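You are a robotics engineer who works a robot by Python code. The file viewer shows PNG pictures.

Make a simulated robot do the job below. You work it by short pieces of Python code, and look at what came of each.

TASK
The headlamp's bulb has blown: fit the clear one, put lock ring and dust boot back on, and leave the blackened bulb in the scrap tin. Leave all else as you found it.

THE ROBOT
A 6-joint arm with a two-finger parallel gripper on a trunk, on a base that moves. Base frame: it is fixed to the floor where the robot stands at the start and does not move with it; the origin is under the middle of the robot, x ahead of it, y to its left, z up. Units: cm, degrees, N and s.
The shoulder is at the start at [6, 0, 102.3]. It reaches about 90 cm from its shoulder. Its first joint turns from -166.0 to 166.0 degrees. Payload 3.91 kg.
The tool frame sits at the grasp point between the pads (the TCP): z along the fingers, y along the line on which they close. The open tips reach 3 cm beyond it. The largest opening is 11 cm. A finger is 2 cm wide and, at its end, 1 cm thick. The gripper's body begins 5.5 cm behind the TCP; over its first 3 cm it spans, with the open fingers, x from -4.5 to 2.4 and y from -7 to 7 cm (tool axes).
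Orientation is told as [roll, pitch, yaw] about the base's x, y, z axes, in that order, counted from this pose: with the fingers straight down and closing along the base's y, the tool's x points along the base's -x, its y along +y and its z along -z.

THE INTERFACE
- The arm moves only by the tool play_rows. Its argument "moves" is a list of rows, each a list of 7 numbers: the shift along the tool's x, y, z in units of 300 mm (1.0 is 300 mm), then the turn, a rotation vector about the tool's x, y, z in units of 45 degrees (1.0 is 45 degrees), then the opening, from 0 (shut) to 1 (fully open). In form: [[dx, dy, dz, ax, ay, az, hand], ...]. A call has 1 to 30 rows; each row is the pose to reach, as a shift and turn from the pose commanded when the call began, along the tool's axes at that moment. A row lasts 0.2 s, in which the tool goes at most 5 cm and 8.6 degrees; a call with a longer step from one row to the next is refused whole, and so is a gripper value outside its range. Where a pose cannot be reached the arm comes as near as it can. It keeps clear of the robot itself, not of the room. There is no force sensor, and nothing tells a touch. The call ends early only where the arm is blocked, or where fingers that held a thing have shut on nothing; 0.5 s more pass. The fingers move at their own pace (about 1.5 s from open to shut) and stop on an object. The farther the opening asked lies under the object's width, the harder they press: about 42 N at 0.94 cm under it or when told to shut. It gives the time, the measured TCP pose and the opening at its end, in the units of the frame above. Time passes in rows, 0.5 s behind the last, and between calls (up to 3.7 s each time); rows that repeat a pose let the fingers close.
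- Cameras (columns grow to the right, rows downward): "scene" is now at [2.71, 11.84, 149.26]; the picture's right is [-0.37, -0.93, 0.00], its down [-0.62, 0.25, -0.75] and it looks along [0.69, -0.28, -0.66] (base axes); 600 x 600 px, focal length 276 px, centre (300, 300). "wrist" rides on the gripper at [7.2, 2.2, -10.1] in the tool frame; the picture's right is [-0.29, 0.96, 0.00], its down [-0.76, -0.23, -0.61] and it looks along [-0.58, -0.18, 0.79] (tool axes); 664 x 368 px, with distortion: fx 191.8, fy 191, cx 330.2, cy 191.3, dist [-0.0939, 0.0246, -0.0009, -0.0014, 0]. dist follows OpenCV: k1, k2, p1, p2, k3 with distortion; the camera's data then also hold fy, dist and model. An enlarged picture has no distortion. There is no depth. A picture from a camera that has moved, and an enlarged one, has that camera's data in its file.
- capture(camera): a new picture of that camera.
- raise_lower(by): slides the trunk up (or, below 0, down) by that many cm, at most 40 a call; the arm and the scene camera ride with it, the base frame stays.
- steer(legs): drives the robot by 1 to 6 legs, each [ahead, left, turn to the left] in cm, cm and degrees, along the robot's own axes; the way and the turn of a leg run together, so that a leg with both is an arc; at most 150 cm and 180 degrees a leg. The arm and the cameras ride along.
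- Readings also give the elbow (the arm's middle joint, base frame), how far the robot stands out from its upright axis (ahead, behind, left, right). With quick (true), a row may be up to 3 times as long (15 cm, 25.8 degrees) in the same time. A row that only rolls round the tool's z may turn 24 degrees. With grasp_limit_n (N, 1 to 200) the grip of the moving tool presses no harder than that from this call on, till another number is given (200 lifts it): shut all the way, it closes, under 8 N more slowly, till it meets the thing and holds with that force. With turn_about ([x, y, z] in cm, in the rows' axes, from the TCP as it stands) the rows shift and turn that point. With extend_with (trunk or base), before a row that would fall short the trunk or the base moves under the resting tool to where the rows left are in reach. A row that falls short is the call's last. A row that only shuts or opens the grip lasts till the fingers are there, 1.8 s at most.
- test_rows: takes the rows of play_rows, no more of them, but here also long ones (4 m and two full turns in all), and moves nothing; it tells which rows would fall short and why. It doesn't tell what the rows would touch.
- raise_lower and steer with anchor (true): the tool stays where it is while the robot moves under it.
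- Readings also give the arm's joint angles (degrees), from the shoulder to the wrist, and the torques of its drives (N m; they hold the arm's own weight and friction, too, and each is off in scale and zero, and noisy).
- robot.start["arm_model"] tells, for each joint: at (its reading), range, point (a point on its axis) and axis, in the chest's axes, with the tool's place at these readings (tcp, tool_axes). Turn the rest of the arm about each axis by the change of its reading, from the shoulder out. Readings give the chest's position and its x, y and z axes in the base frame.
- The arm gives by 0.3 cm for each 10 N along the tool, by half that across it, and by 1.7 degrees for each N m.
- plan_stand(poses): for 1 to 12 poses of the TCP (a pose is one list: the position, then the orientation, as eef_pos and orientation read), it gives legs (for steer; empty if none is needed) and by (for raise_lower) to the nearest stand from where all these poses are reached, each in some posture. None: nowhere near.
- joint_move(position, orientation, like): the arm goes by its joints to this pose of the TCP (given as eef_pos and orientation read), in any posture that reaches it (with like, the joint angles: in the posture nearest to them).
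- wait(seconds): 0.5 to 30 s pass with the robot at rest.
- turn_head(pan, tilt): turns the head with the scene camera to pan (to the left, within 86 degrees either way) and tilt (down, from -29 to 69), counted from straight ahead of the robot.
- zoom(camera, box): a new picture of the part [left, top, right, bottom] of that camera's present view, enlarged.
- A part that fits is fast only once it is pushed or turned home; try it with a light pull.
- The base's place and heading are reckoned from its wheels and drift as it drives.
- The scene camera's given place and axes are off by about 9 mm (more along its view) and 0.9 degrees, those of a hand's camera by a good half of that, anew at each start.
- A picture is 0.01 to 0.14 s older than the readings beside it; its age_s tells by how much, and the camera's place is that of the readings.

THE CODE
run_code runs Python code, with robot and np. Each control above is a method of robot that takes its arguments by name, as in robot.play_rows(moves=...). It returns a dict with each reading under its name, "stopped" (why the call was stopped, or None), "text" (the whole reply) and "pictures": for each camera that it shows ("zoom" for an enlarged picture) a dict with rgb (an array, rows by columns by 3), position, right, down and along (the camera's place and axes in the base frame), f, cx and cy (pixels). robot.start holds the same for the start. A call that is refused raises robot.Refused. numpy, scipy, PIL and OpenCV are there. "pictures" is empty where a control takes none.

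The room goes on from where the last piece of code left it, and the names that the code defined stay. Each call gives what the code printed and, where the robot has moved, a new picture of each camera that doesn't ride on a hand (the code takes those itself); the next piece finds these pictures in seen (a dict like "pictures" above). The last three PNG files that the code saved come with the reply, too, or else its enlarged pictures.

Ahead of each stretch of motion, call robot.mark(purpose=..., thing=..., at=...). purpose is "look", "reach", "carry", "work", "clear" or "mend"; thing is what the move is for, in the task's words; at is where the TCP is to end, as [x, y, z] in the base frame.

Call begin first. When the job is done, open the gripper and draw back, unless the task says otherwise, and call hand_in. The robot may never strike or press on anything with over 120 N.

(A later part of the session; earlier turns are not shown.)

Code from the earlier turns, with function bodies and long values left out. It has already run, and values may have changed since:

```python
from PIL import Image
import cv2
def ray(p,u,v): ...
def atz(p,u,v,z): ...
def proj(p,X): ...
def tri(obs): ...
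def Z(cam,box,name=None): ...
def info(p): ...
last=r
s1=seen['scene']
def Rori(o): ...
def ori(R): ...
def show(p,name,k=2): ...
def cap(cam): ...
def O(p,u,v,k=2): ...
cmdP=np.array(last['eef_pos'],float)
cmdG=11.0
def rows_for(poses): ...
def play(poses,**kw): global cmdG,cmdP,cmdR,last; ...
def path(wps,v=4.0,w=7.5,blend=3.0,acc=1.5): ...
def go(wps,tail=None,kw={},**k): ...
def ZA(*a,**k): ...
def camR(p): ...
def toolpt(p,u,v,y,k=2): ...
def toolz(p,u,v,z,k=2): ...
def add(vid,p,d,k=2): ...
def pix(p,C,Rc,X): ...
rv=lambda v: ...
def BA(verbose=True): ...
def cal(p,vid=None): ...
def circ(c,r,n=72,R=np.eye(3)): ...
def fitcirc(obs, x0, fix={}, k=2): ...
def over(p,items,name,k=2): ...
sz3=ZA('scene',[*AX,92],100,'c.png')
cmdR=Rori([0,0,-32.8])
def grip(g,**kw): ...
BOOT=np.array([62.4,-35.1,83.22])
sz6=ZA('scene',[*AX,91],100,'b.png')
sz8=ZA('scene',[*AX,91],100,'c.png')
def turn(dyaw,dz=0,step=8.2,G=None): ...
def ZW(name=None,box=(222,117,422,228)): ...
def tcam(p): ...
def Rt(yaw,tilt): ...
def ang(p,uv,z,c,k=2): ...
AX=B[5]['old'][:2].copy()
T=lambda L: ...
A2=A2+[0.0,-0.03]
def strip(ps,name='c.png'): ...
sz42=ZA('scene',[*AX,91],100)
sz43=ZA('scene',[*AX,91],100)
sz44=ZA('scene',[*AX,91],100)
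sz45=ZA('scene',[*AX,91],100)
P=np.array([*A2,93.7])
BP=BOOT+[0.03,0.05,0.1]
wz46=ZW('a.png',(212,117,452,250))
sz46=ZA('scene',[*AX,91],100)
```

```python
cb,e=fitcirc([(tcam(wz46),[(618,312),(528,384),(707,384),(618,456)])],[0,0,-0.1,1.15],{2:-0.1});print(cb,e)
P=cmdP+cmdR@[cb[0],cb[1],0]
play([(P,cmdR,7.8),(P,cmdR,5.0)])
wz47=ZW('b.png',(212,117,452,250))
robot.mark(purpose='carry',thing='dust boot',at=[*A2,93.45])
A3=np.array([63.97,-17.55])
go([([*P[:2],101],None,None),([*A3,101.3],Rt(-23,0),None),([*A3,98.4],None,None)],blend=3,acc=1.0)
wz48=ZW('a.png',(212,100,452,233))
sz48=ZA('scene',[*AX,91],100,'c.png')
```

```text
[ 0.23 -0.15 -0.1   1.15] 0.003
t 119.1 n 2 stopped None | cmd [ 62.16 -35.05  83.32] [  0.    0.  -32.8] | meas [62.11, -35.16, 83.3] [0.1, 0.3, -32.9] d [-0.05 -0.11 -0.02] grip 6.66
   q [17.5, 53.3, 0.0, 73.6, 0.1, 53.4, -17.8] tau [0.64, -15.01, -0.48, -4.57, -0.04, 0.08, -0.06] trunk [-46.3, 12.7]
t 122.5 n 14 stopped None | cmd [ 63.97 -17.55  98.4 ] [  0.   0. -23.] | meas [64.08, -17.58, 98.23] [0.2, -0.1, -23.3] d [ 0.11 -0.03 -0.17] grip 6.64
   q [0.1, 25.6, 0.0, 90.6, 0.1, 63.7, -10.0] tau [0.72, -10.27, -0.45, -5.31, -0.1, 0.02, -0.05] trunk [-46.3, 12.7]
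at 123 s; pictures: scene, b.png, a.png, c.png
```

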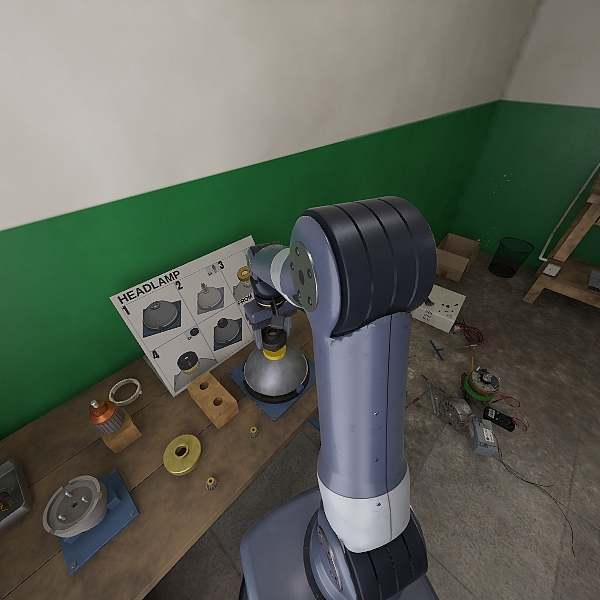

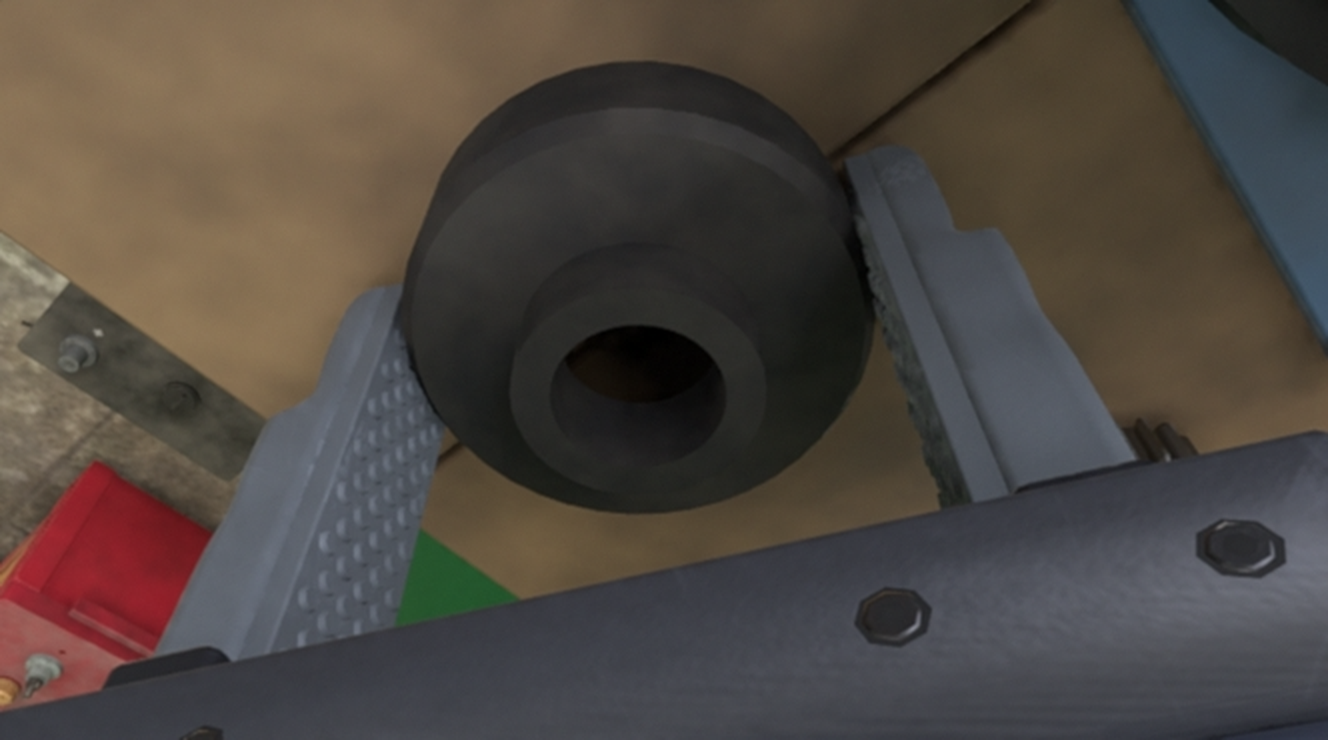

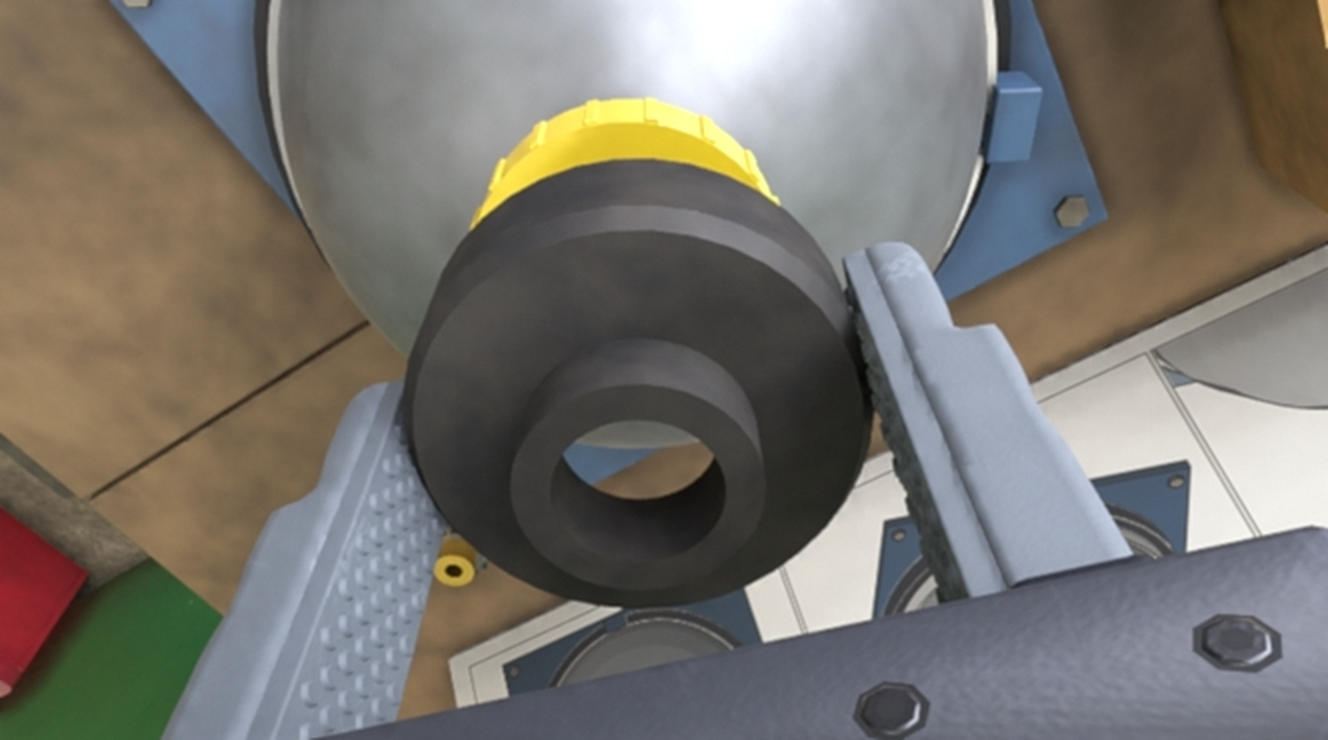

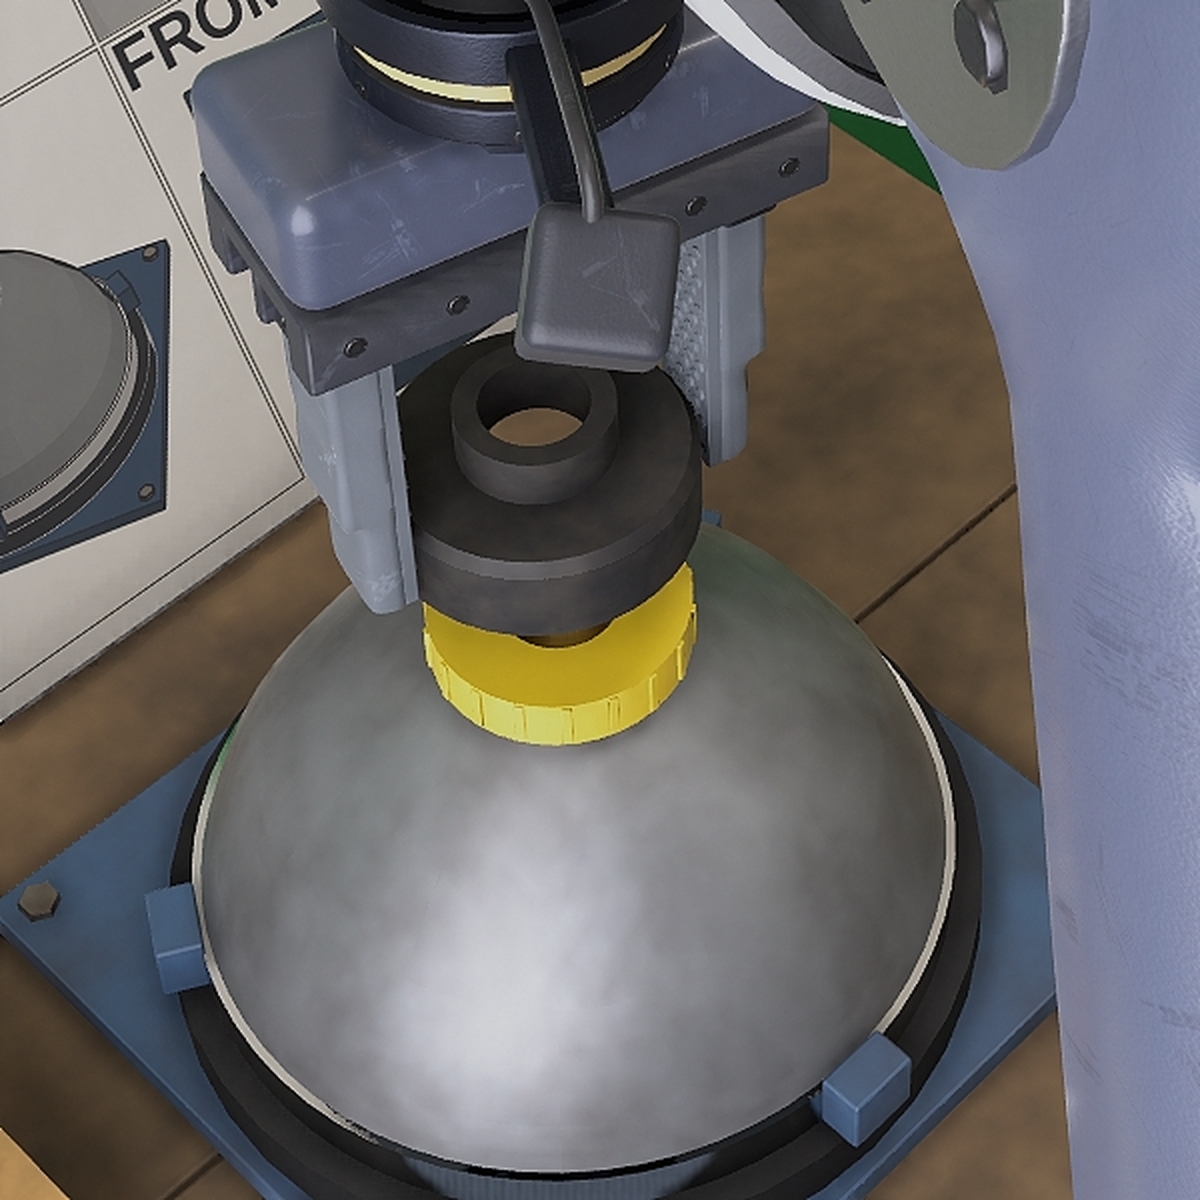

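```python
t=tcam(wz48)
cb,e=fitcirc([(t,[(638,420),(550,491),(726,491),(638,563)])],[0,0,-0.1,1.15],{2:-0.06});print('boot',cb,e)
cr,e=fitcirc([(t,[(622,124),(560,137),(690,133),(510,172),(740,166),(480,210)])],[0,0,6.5,2.88],{2:cmdP[2]-91.88,3:2.88});print('ring',cr,e)
cr2,e=fitcirc([(t,[(622,98),(565,111),(680,107),(520,142),(730,137)])],[0,0,6.5,2.88],{2:cmdP[2]-90.58,3:2.88});print('ring',cr2,e)
a=cal(wz48);print('shift',(a['Rt']@cr[:3]-a['Rt']@cb[:3])[:2],(a['Rt']@cr2[:3]-a['Rt']@cb[:3])[:2])
b=cal(sz48,'s1')
print(fitcirc([(b,[(534,447),(476,400),(591,400)])],[*AX,96.6,1.15],{2:cmdP[2]+0.06}))
print(fitcirc([(b,[(550,636),(460,617),(640,606),(680,570)])],[*AX,96.6,3.35],{2:cmdP[2]-3.33,3:3.35}))
```

```text
boot [-0.06  0.04 -0.06  1.17] 0.008
ring [-0.04 -0.2   6.52  2.88] 0.028
ring [-0.01 -0.19  7.82  2.88] 0.003
shift [-0.1 -0.2] [-0.12 -0.18]
(array([ 64.02, -17.41,  98.46,   1.18]), 0.0)
(array([ 64.01, -17.56,  95.07,   3.35]), 0.035)
at 123 s; pictures: none, as the robot has not moved
```

```python
A3=A3+[-0.09,-0.17]
go([([*A3,97.6],None,None),([*A3,95.5],None,None)],v=0.9,acc=0.3,blend=0.4)
wz49=ZW(None,(212,100,452,233))
over(tcam(wz49),[circ([cb[0],cb[1],-0.06],1.17),circ([cb[0],cb[1],3.33],3.35),circ([cb[0],cb[1],95.5-90.58],2.88),circ([cb[0],cb[1],1.19],3.18)],'a.png')
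sz49=ZA('scene',[*AX,91],100)
C=np.array([63.93,-17.68])
over(cal(sz49,'s1'),[circ([*C,95.56],1.17),circ([*C,95.5-3.33],3.35),circ([*C,90.58],2.88),circ([*C,95.5-1.19],3.18)],'c.png',4)
Image.open('c.png').crop((650,650,1600,1600)).save('c.png')
```

```text
t 124.1 n 7 stopped None | cmd [ 63.88 -17.72  95.5 ] [  0.   0. -23.] | meas [63.9, -17.67, 95.66] [0.1, -0.1, -23.3] d [0.02 0.05 0.16] grip 6.64
   q [0.3, 28.0, 0.0, 92.6, 0.1, 59.3, -10.3] tau [1.12, -10.78, -0.5, -4.89, -0.01, -0.02, -0.09] trunk [-46.3, 12.7]
at 124 s; pictures: scene, a.png, c.png
```

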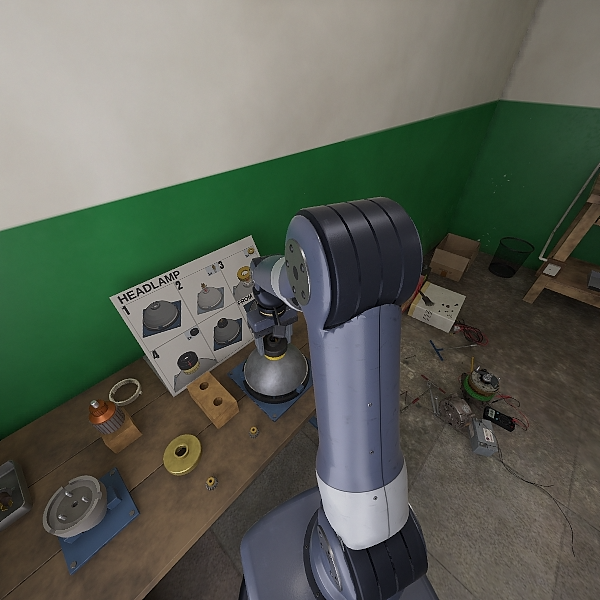

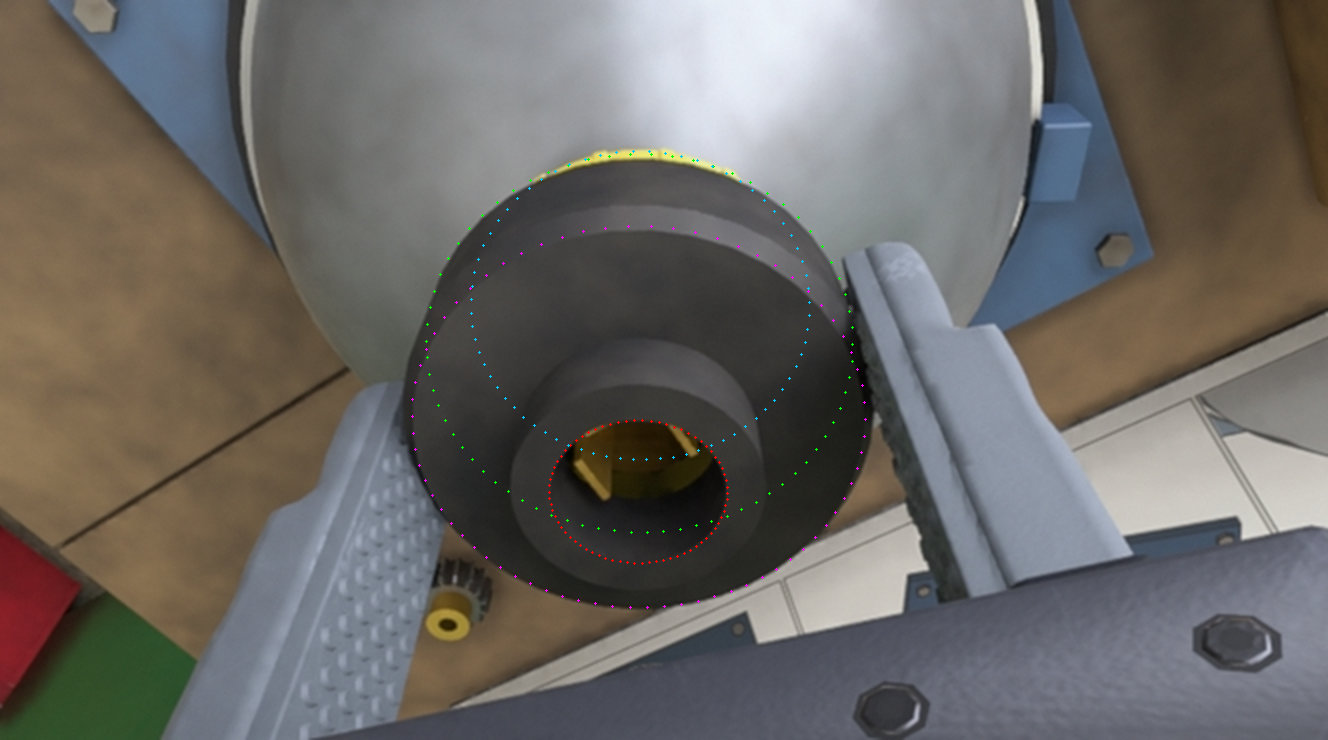

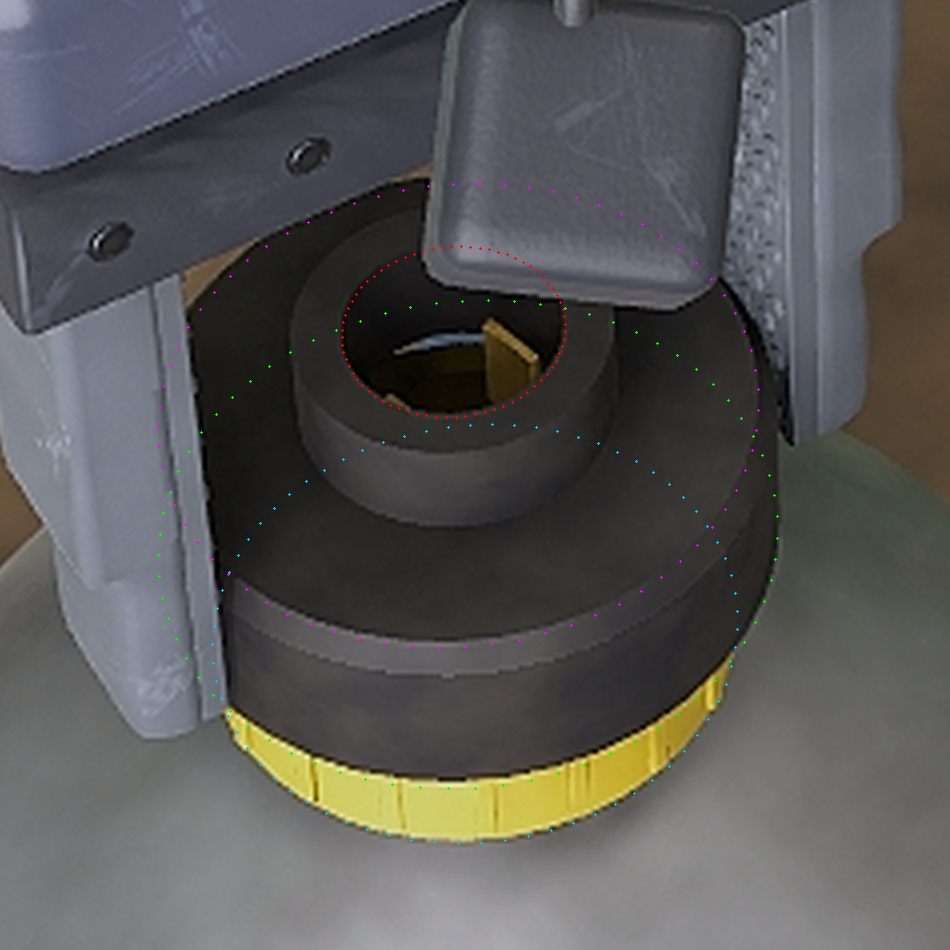

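```python
robot.mark(purpose='work',thing='dust boot',at=[*A3,93.4])
play([([*A3,z],cmdR,cmdG) for z in (95.3,95.05,94.75,94.4,94.05,93.7,93.4,93.15,92.95)])
wz50=ZW('a.png',(212,100,452,233))
sz50=ZA('scene',[*AX,91],100)
def crop(p,X=None,h=100):
    u,v=proj(cal(p,'s1'),[63.93,-17.68,92])[0];u=int(round(u));v=int(round(v));return p['rgb'][v-h:v+h,u-h:u+h]
show(np.hstack([crop(sz50),crop(sz3)]),'c.png',3.6)
```

```text
t 126.1 n 9 stopped None | cmd [ 63.88 -17.72  92.95] [  0.   0. -23.] | meas [63.83, -17.61, 93.68] [0.2, 0.0, -23.3] d [-0.05  0.11  0.73] grip 6.64
   q [0.4, 30.1, 0.0, 93.7, 0.2, 56.3, -10.5] tau [1.39, -5.42, -0.47, -2.99, -0.37, -0.85, -0.06] trunk [-46.3, 12.7]
at 126 s; pictures: scene, a.png, c.png
```

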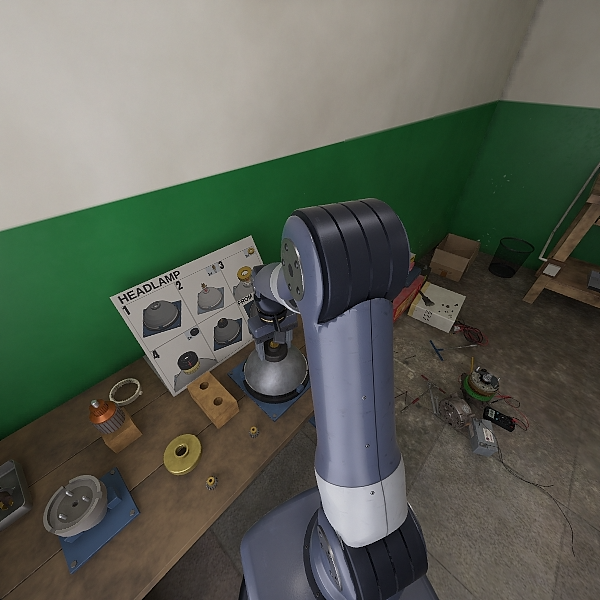

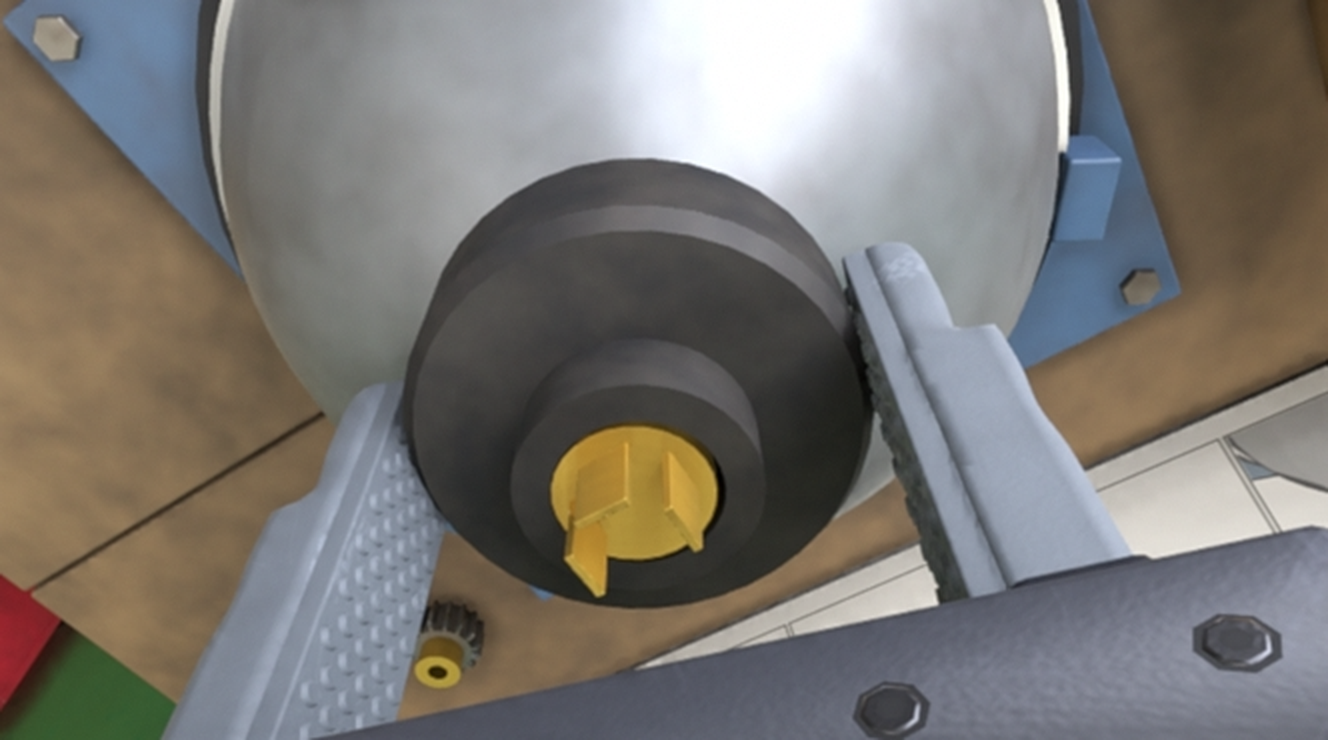

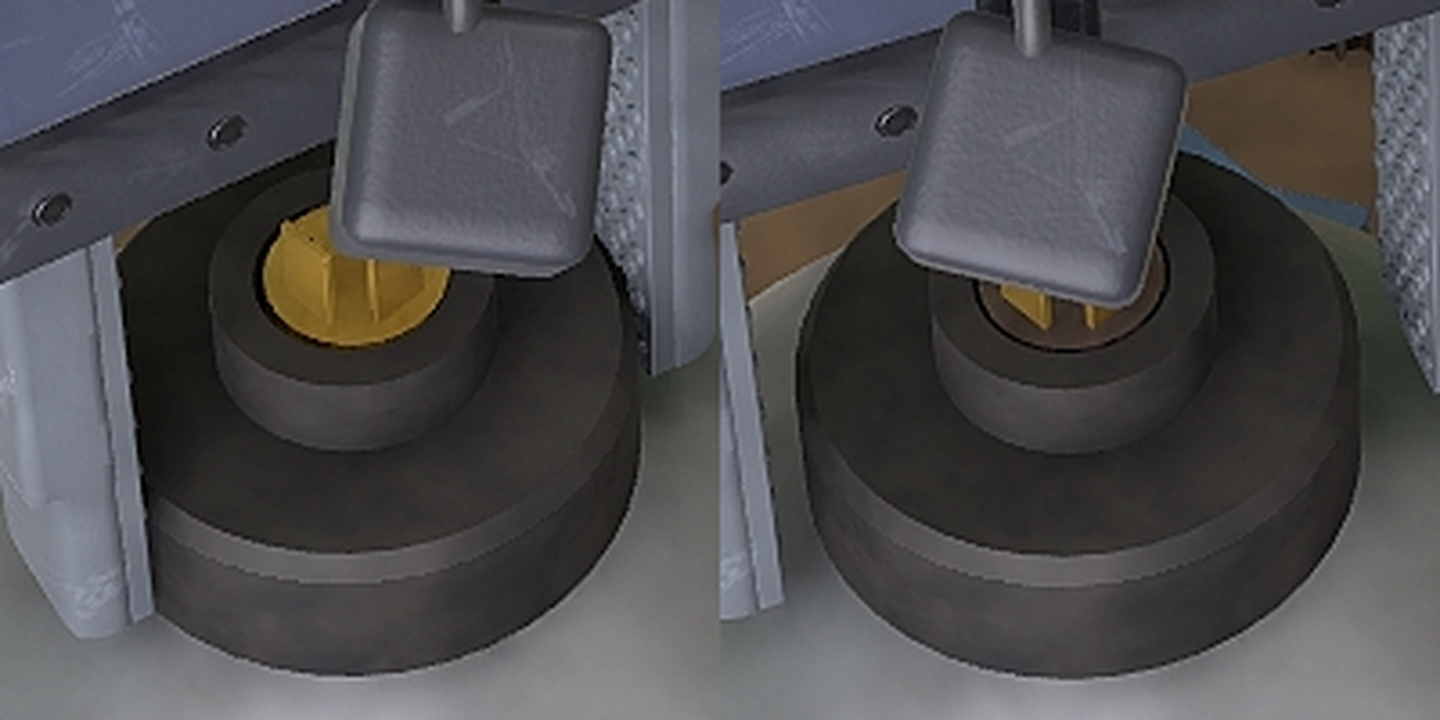

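```python
play([([*A3,z],cmdR,cmdG) for z in (93.25,93.45,93.56)])
wz51=ZW('a.png',(212,100,452,233))
sz51=ZA('scene',[*AX,91],100)
show(np.hstack([crop(sz51),crop(sz3)]),'c.png',3.6)
```

```text
t 126.9 n 3 stopped None | cmd [ 63.88 -17.72  93.56] [  0.   0. -23.] | meas [63.83, -17.61, 93.69] [0.2, 0.0, -23.3] d [-0.05  0.11  0.13] grip 6.64
   q [0.4, 30.0, 0.0, 93.7, 0.3, 56.4, -10.5] tau [1.29, -11.33, -0.6, -5.54, -0.41, -0.55, -0.03] trunk [-46.3, 12.7]
at 127 s; pictures: scene, a.png, c.png
```

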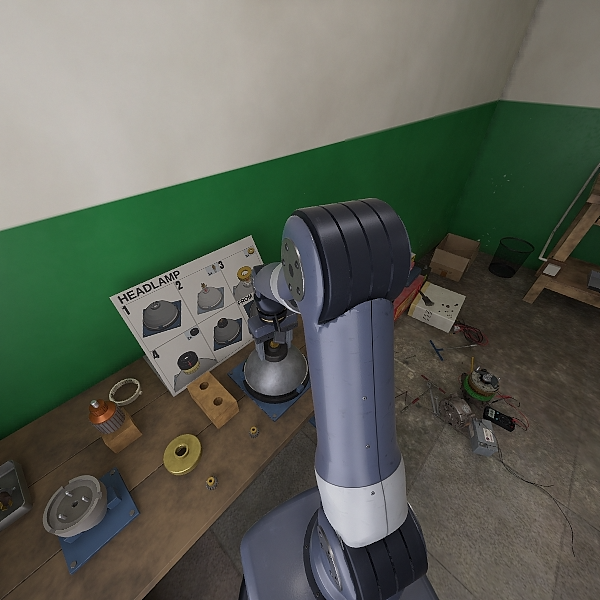

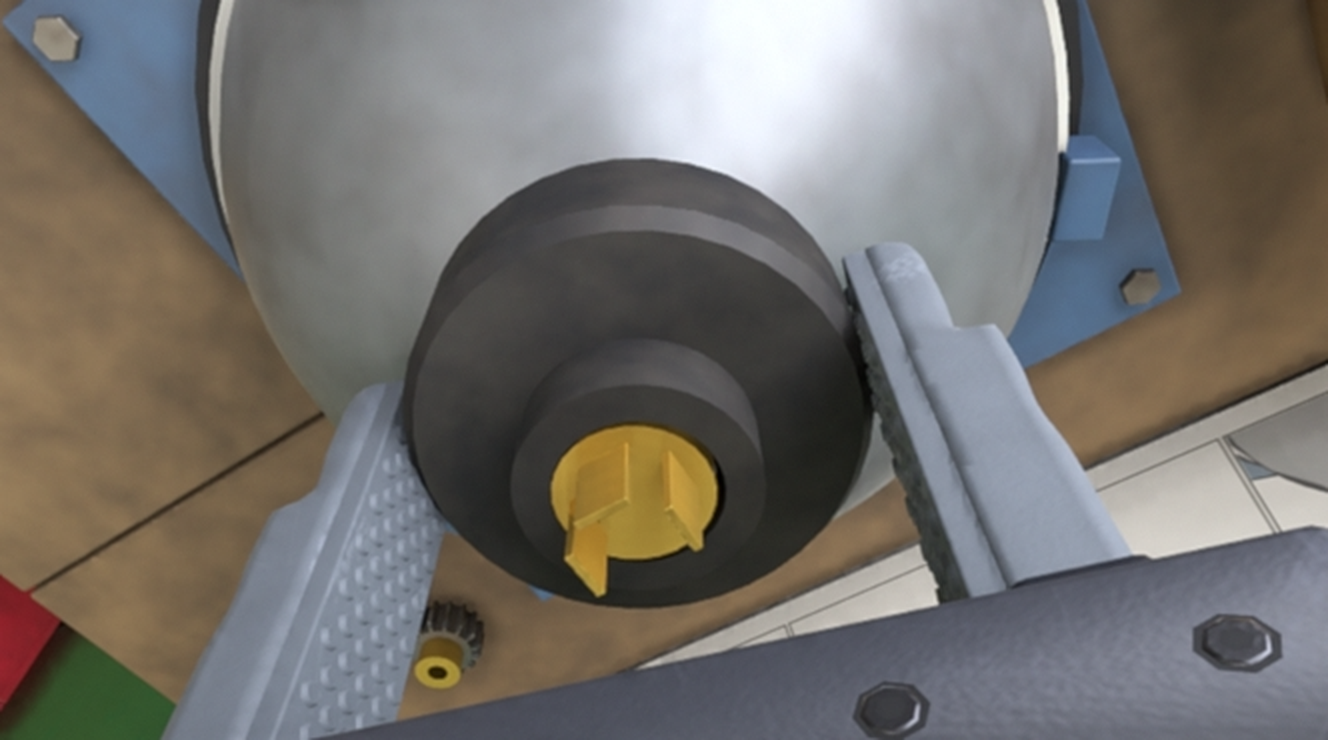

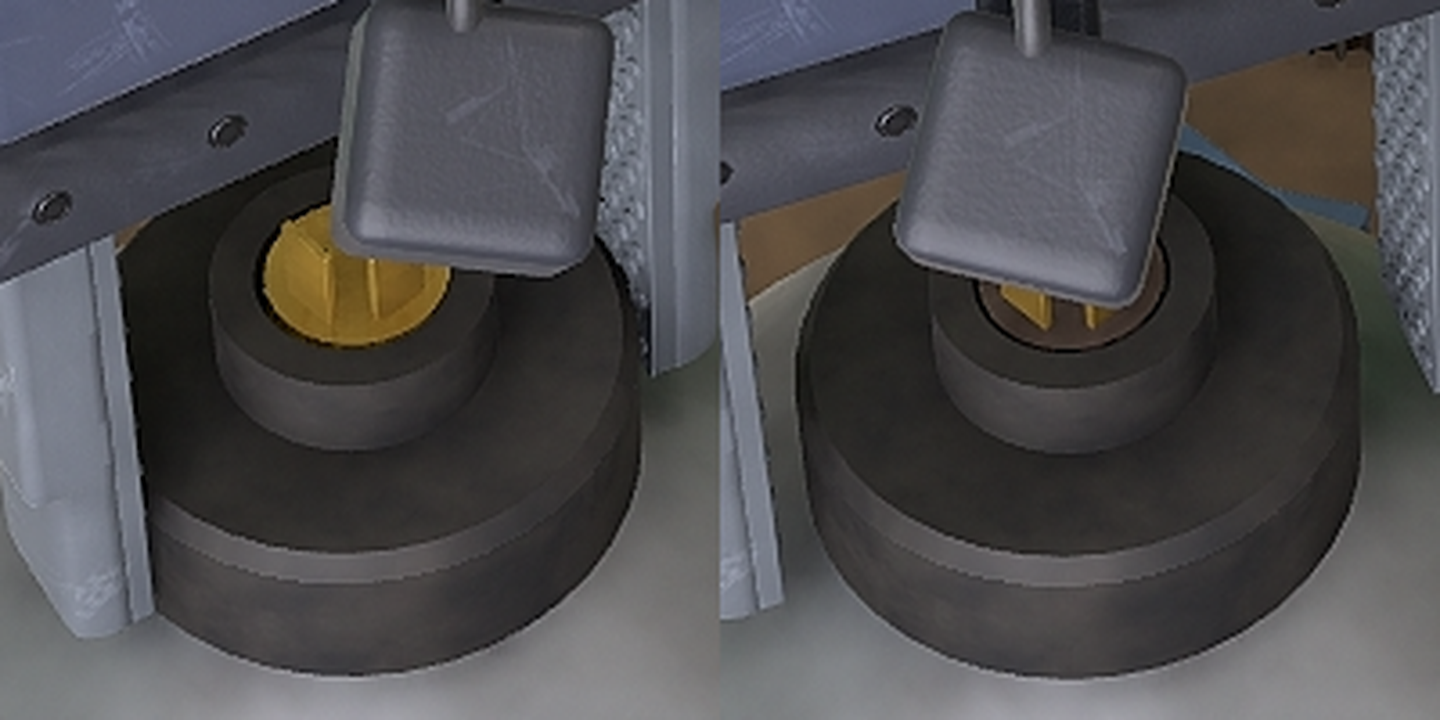

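```python
play([([*A3,93.73],cmdR,cmdG)])
wz52=ZW('a.png',(212,100,452,233))
sz52=ZA('scene',[*AX,91],100)
show(np.hstack([crop(sz52),crop(sz3)]),'c.png',3.6)
g=lambda p:cv2.cvtColor(p['rgb'][215:275,285:350],cv2.COLOR_RGB2GRAY).astype(np.float32)
print(cv2.phaseCorrelate(g(wz50),g(wz52)))
```

```text
t 127.3 n 1 stopped None | cmd [ 63.88 -17.72  93.73] [  0.   0. -23.] | meas [63.83, -17.61, 93.69] [0.2, 0.0, -23.3] d [-0.05  0.11 -0.04] grip 6.64
   q [0.4, 29.9, 0.0, 93.8, 0.3, 56.4, -10.5] tau [1.23, -12.27, -0.55, -5.97, -0.41, -0.54, -0.05] trunk [-46.3, 12.7]
((0.07766052976112547, -0.19541934939230998), 0.9846073344901756)
at 127 s; pictures: scene, a.png, c.png
```

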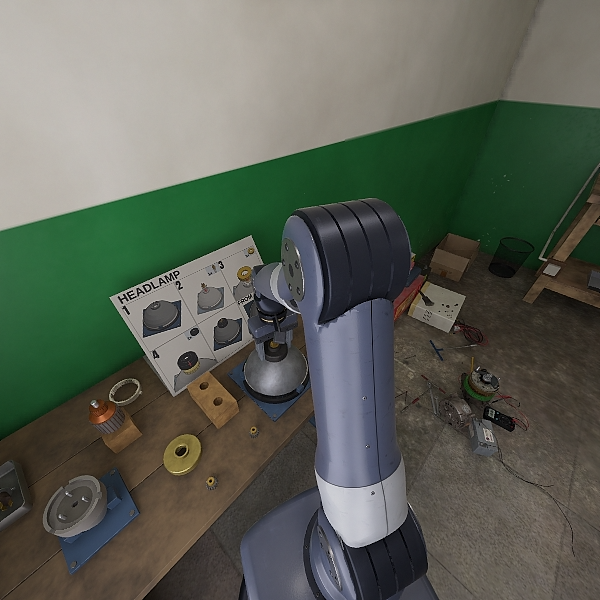

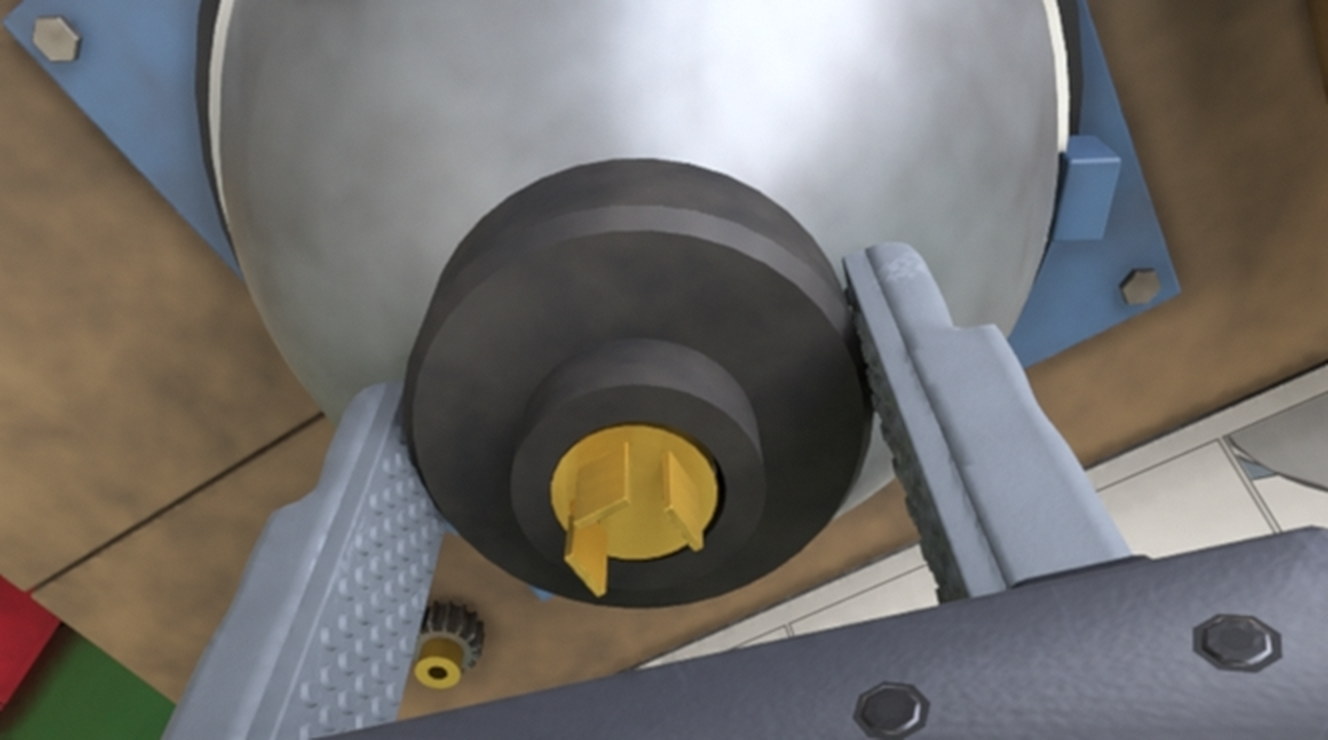

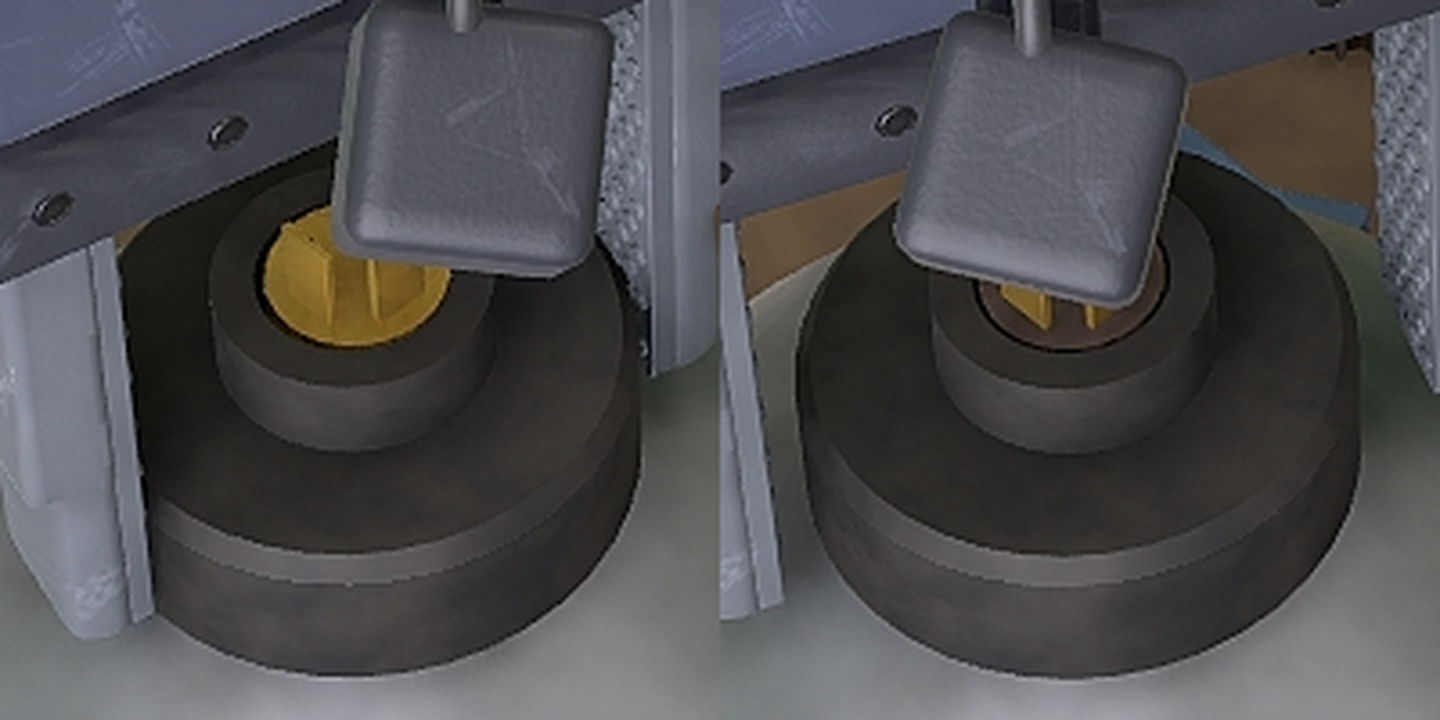

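```python
robot.mark(purpose='clear',thing='dust boot',at=[54,-17.2,114])
P=np.array([*A3,93.45])
play([(P,cmdR,cmdG),(P,cmdR,8.6)])
go([([*A3,102],None,11),([54,-17.2,114],Rt(-30,0),11)],blend=4,acc=1.0)
szf=ZA('scene',[*AX,85],100,'a.png')
p=Z('scene',[0,225,370,595],'b.png')
sf=cap('scene')
show(np.hstack([s1['rgb'][225:595,:370],sf['rgb'][225:595,:370]]),'c.png',2)
```

```text
t 128.0 n 2 stopped None | cmd [ 63.88 -17.72  93.45] [  0.   0. -23.] | meas [63.96, -17.83, 93.54] [0.2, 0.1, -23.4] d [ 0.08 -0.11  0.09] grip 8.55
   q [0.5, 30.2, 0.0, 93.7, 0.2, 56.2, -10.5] tau [0.56, -11.32, -0.44, -4.46, -0.14, -0.04, -0.03] trunk [-46.3, 12.7]
t 131.3 n 11 stopped None | cmd [ 54.  -17.2 114. ] [  0.   0. -30.] | meas [53.87, -17.21, 113.92] [-0.1, -0.2, -30.2] d [-0.13 -0.01 -0.08] grip 11.02
   q [9.0, 5.1, 0.0, 87.3, 0.0, 87.5, -12.0] tau [0.93, -5.98, -0.46, -6.01, -0.06, -0.03, -0.1] trunk [-46.3, 12.7]
at 131 s; pictures: scene, a.png, b.png, c.png
```

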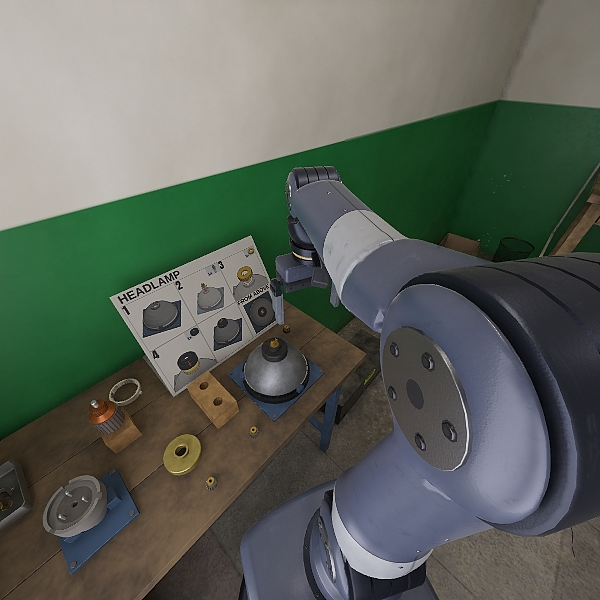

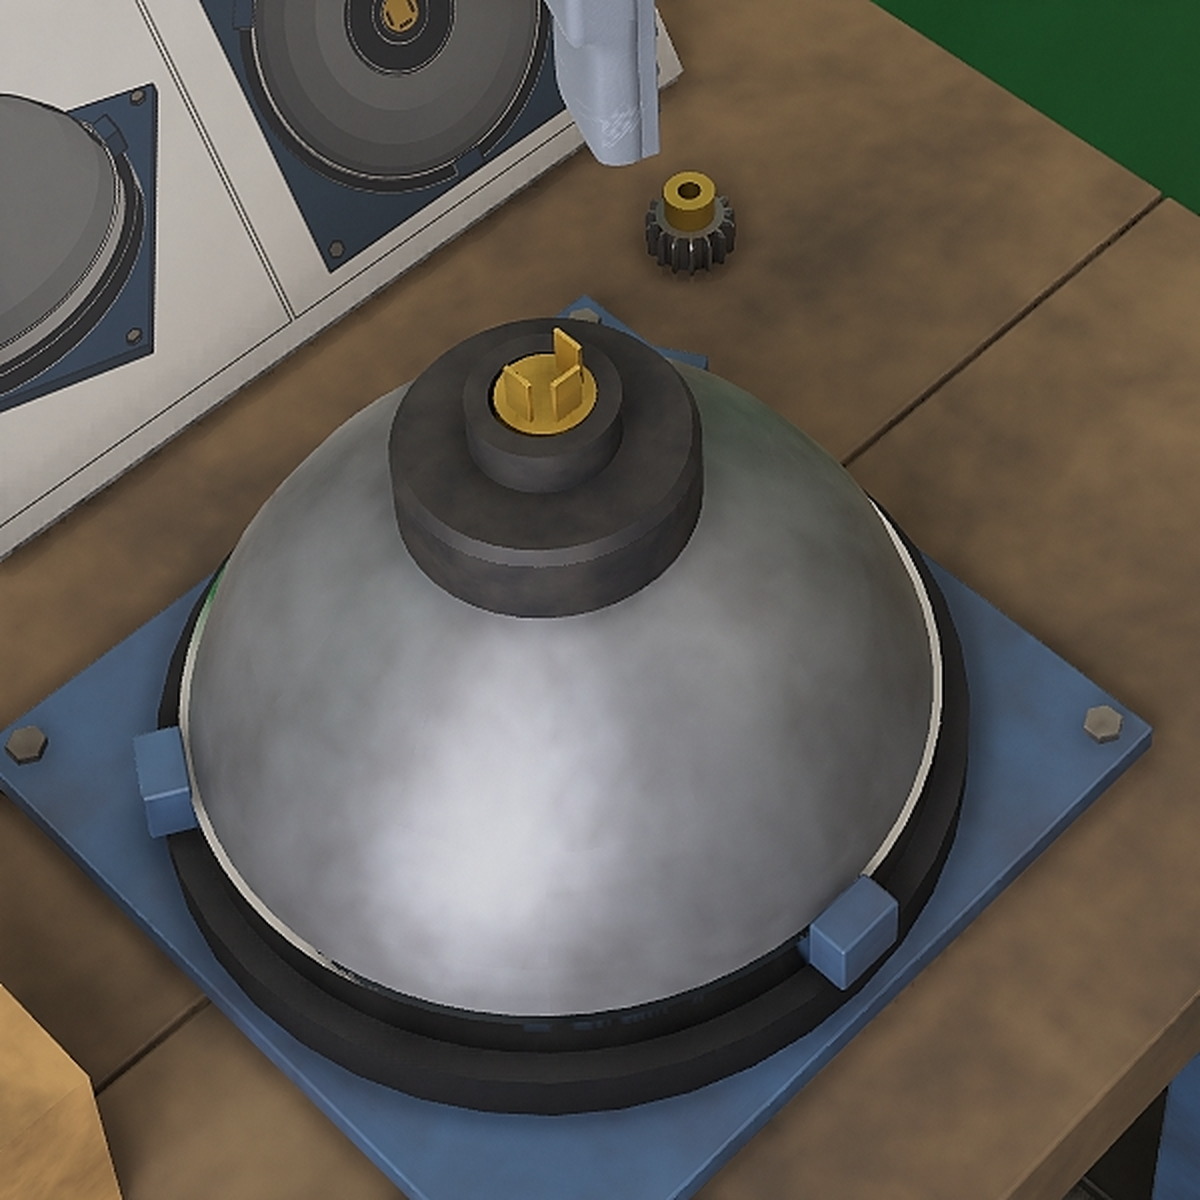

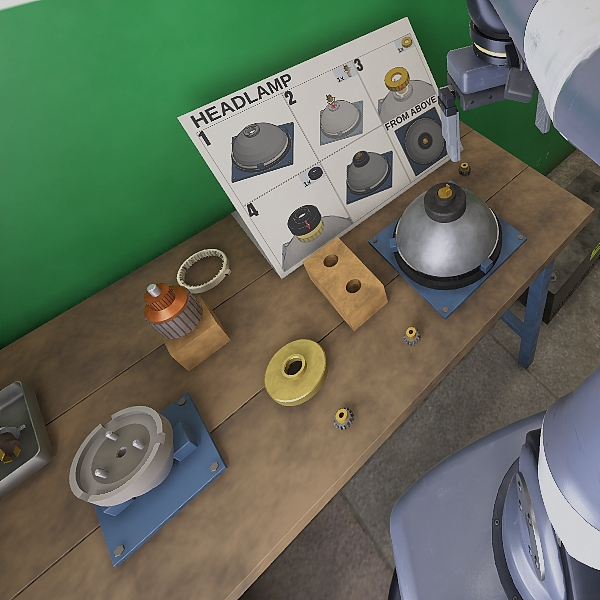

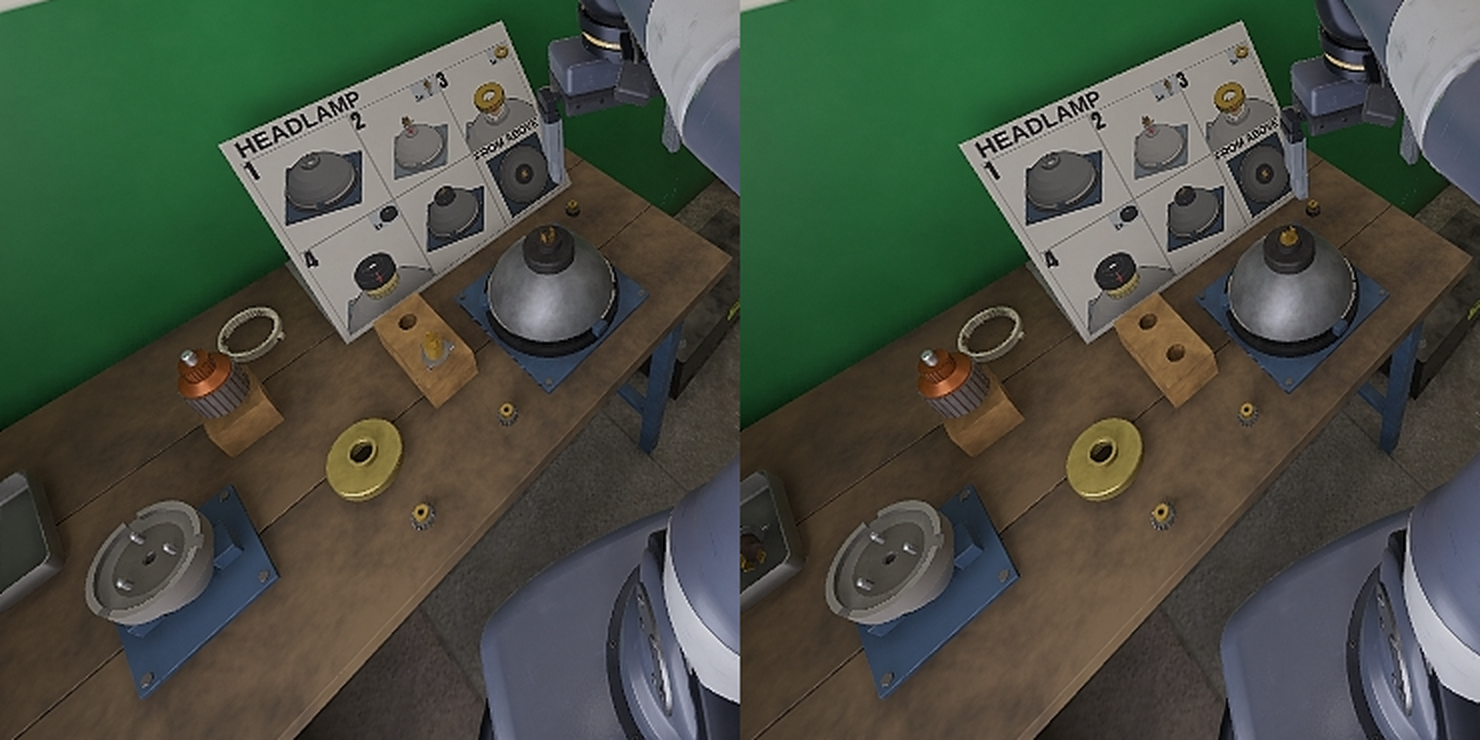

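Request:
hand_in()

```text
Handed in.
```

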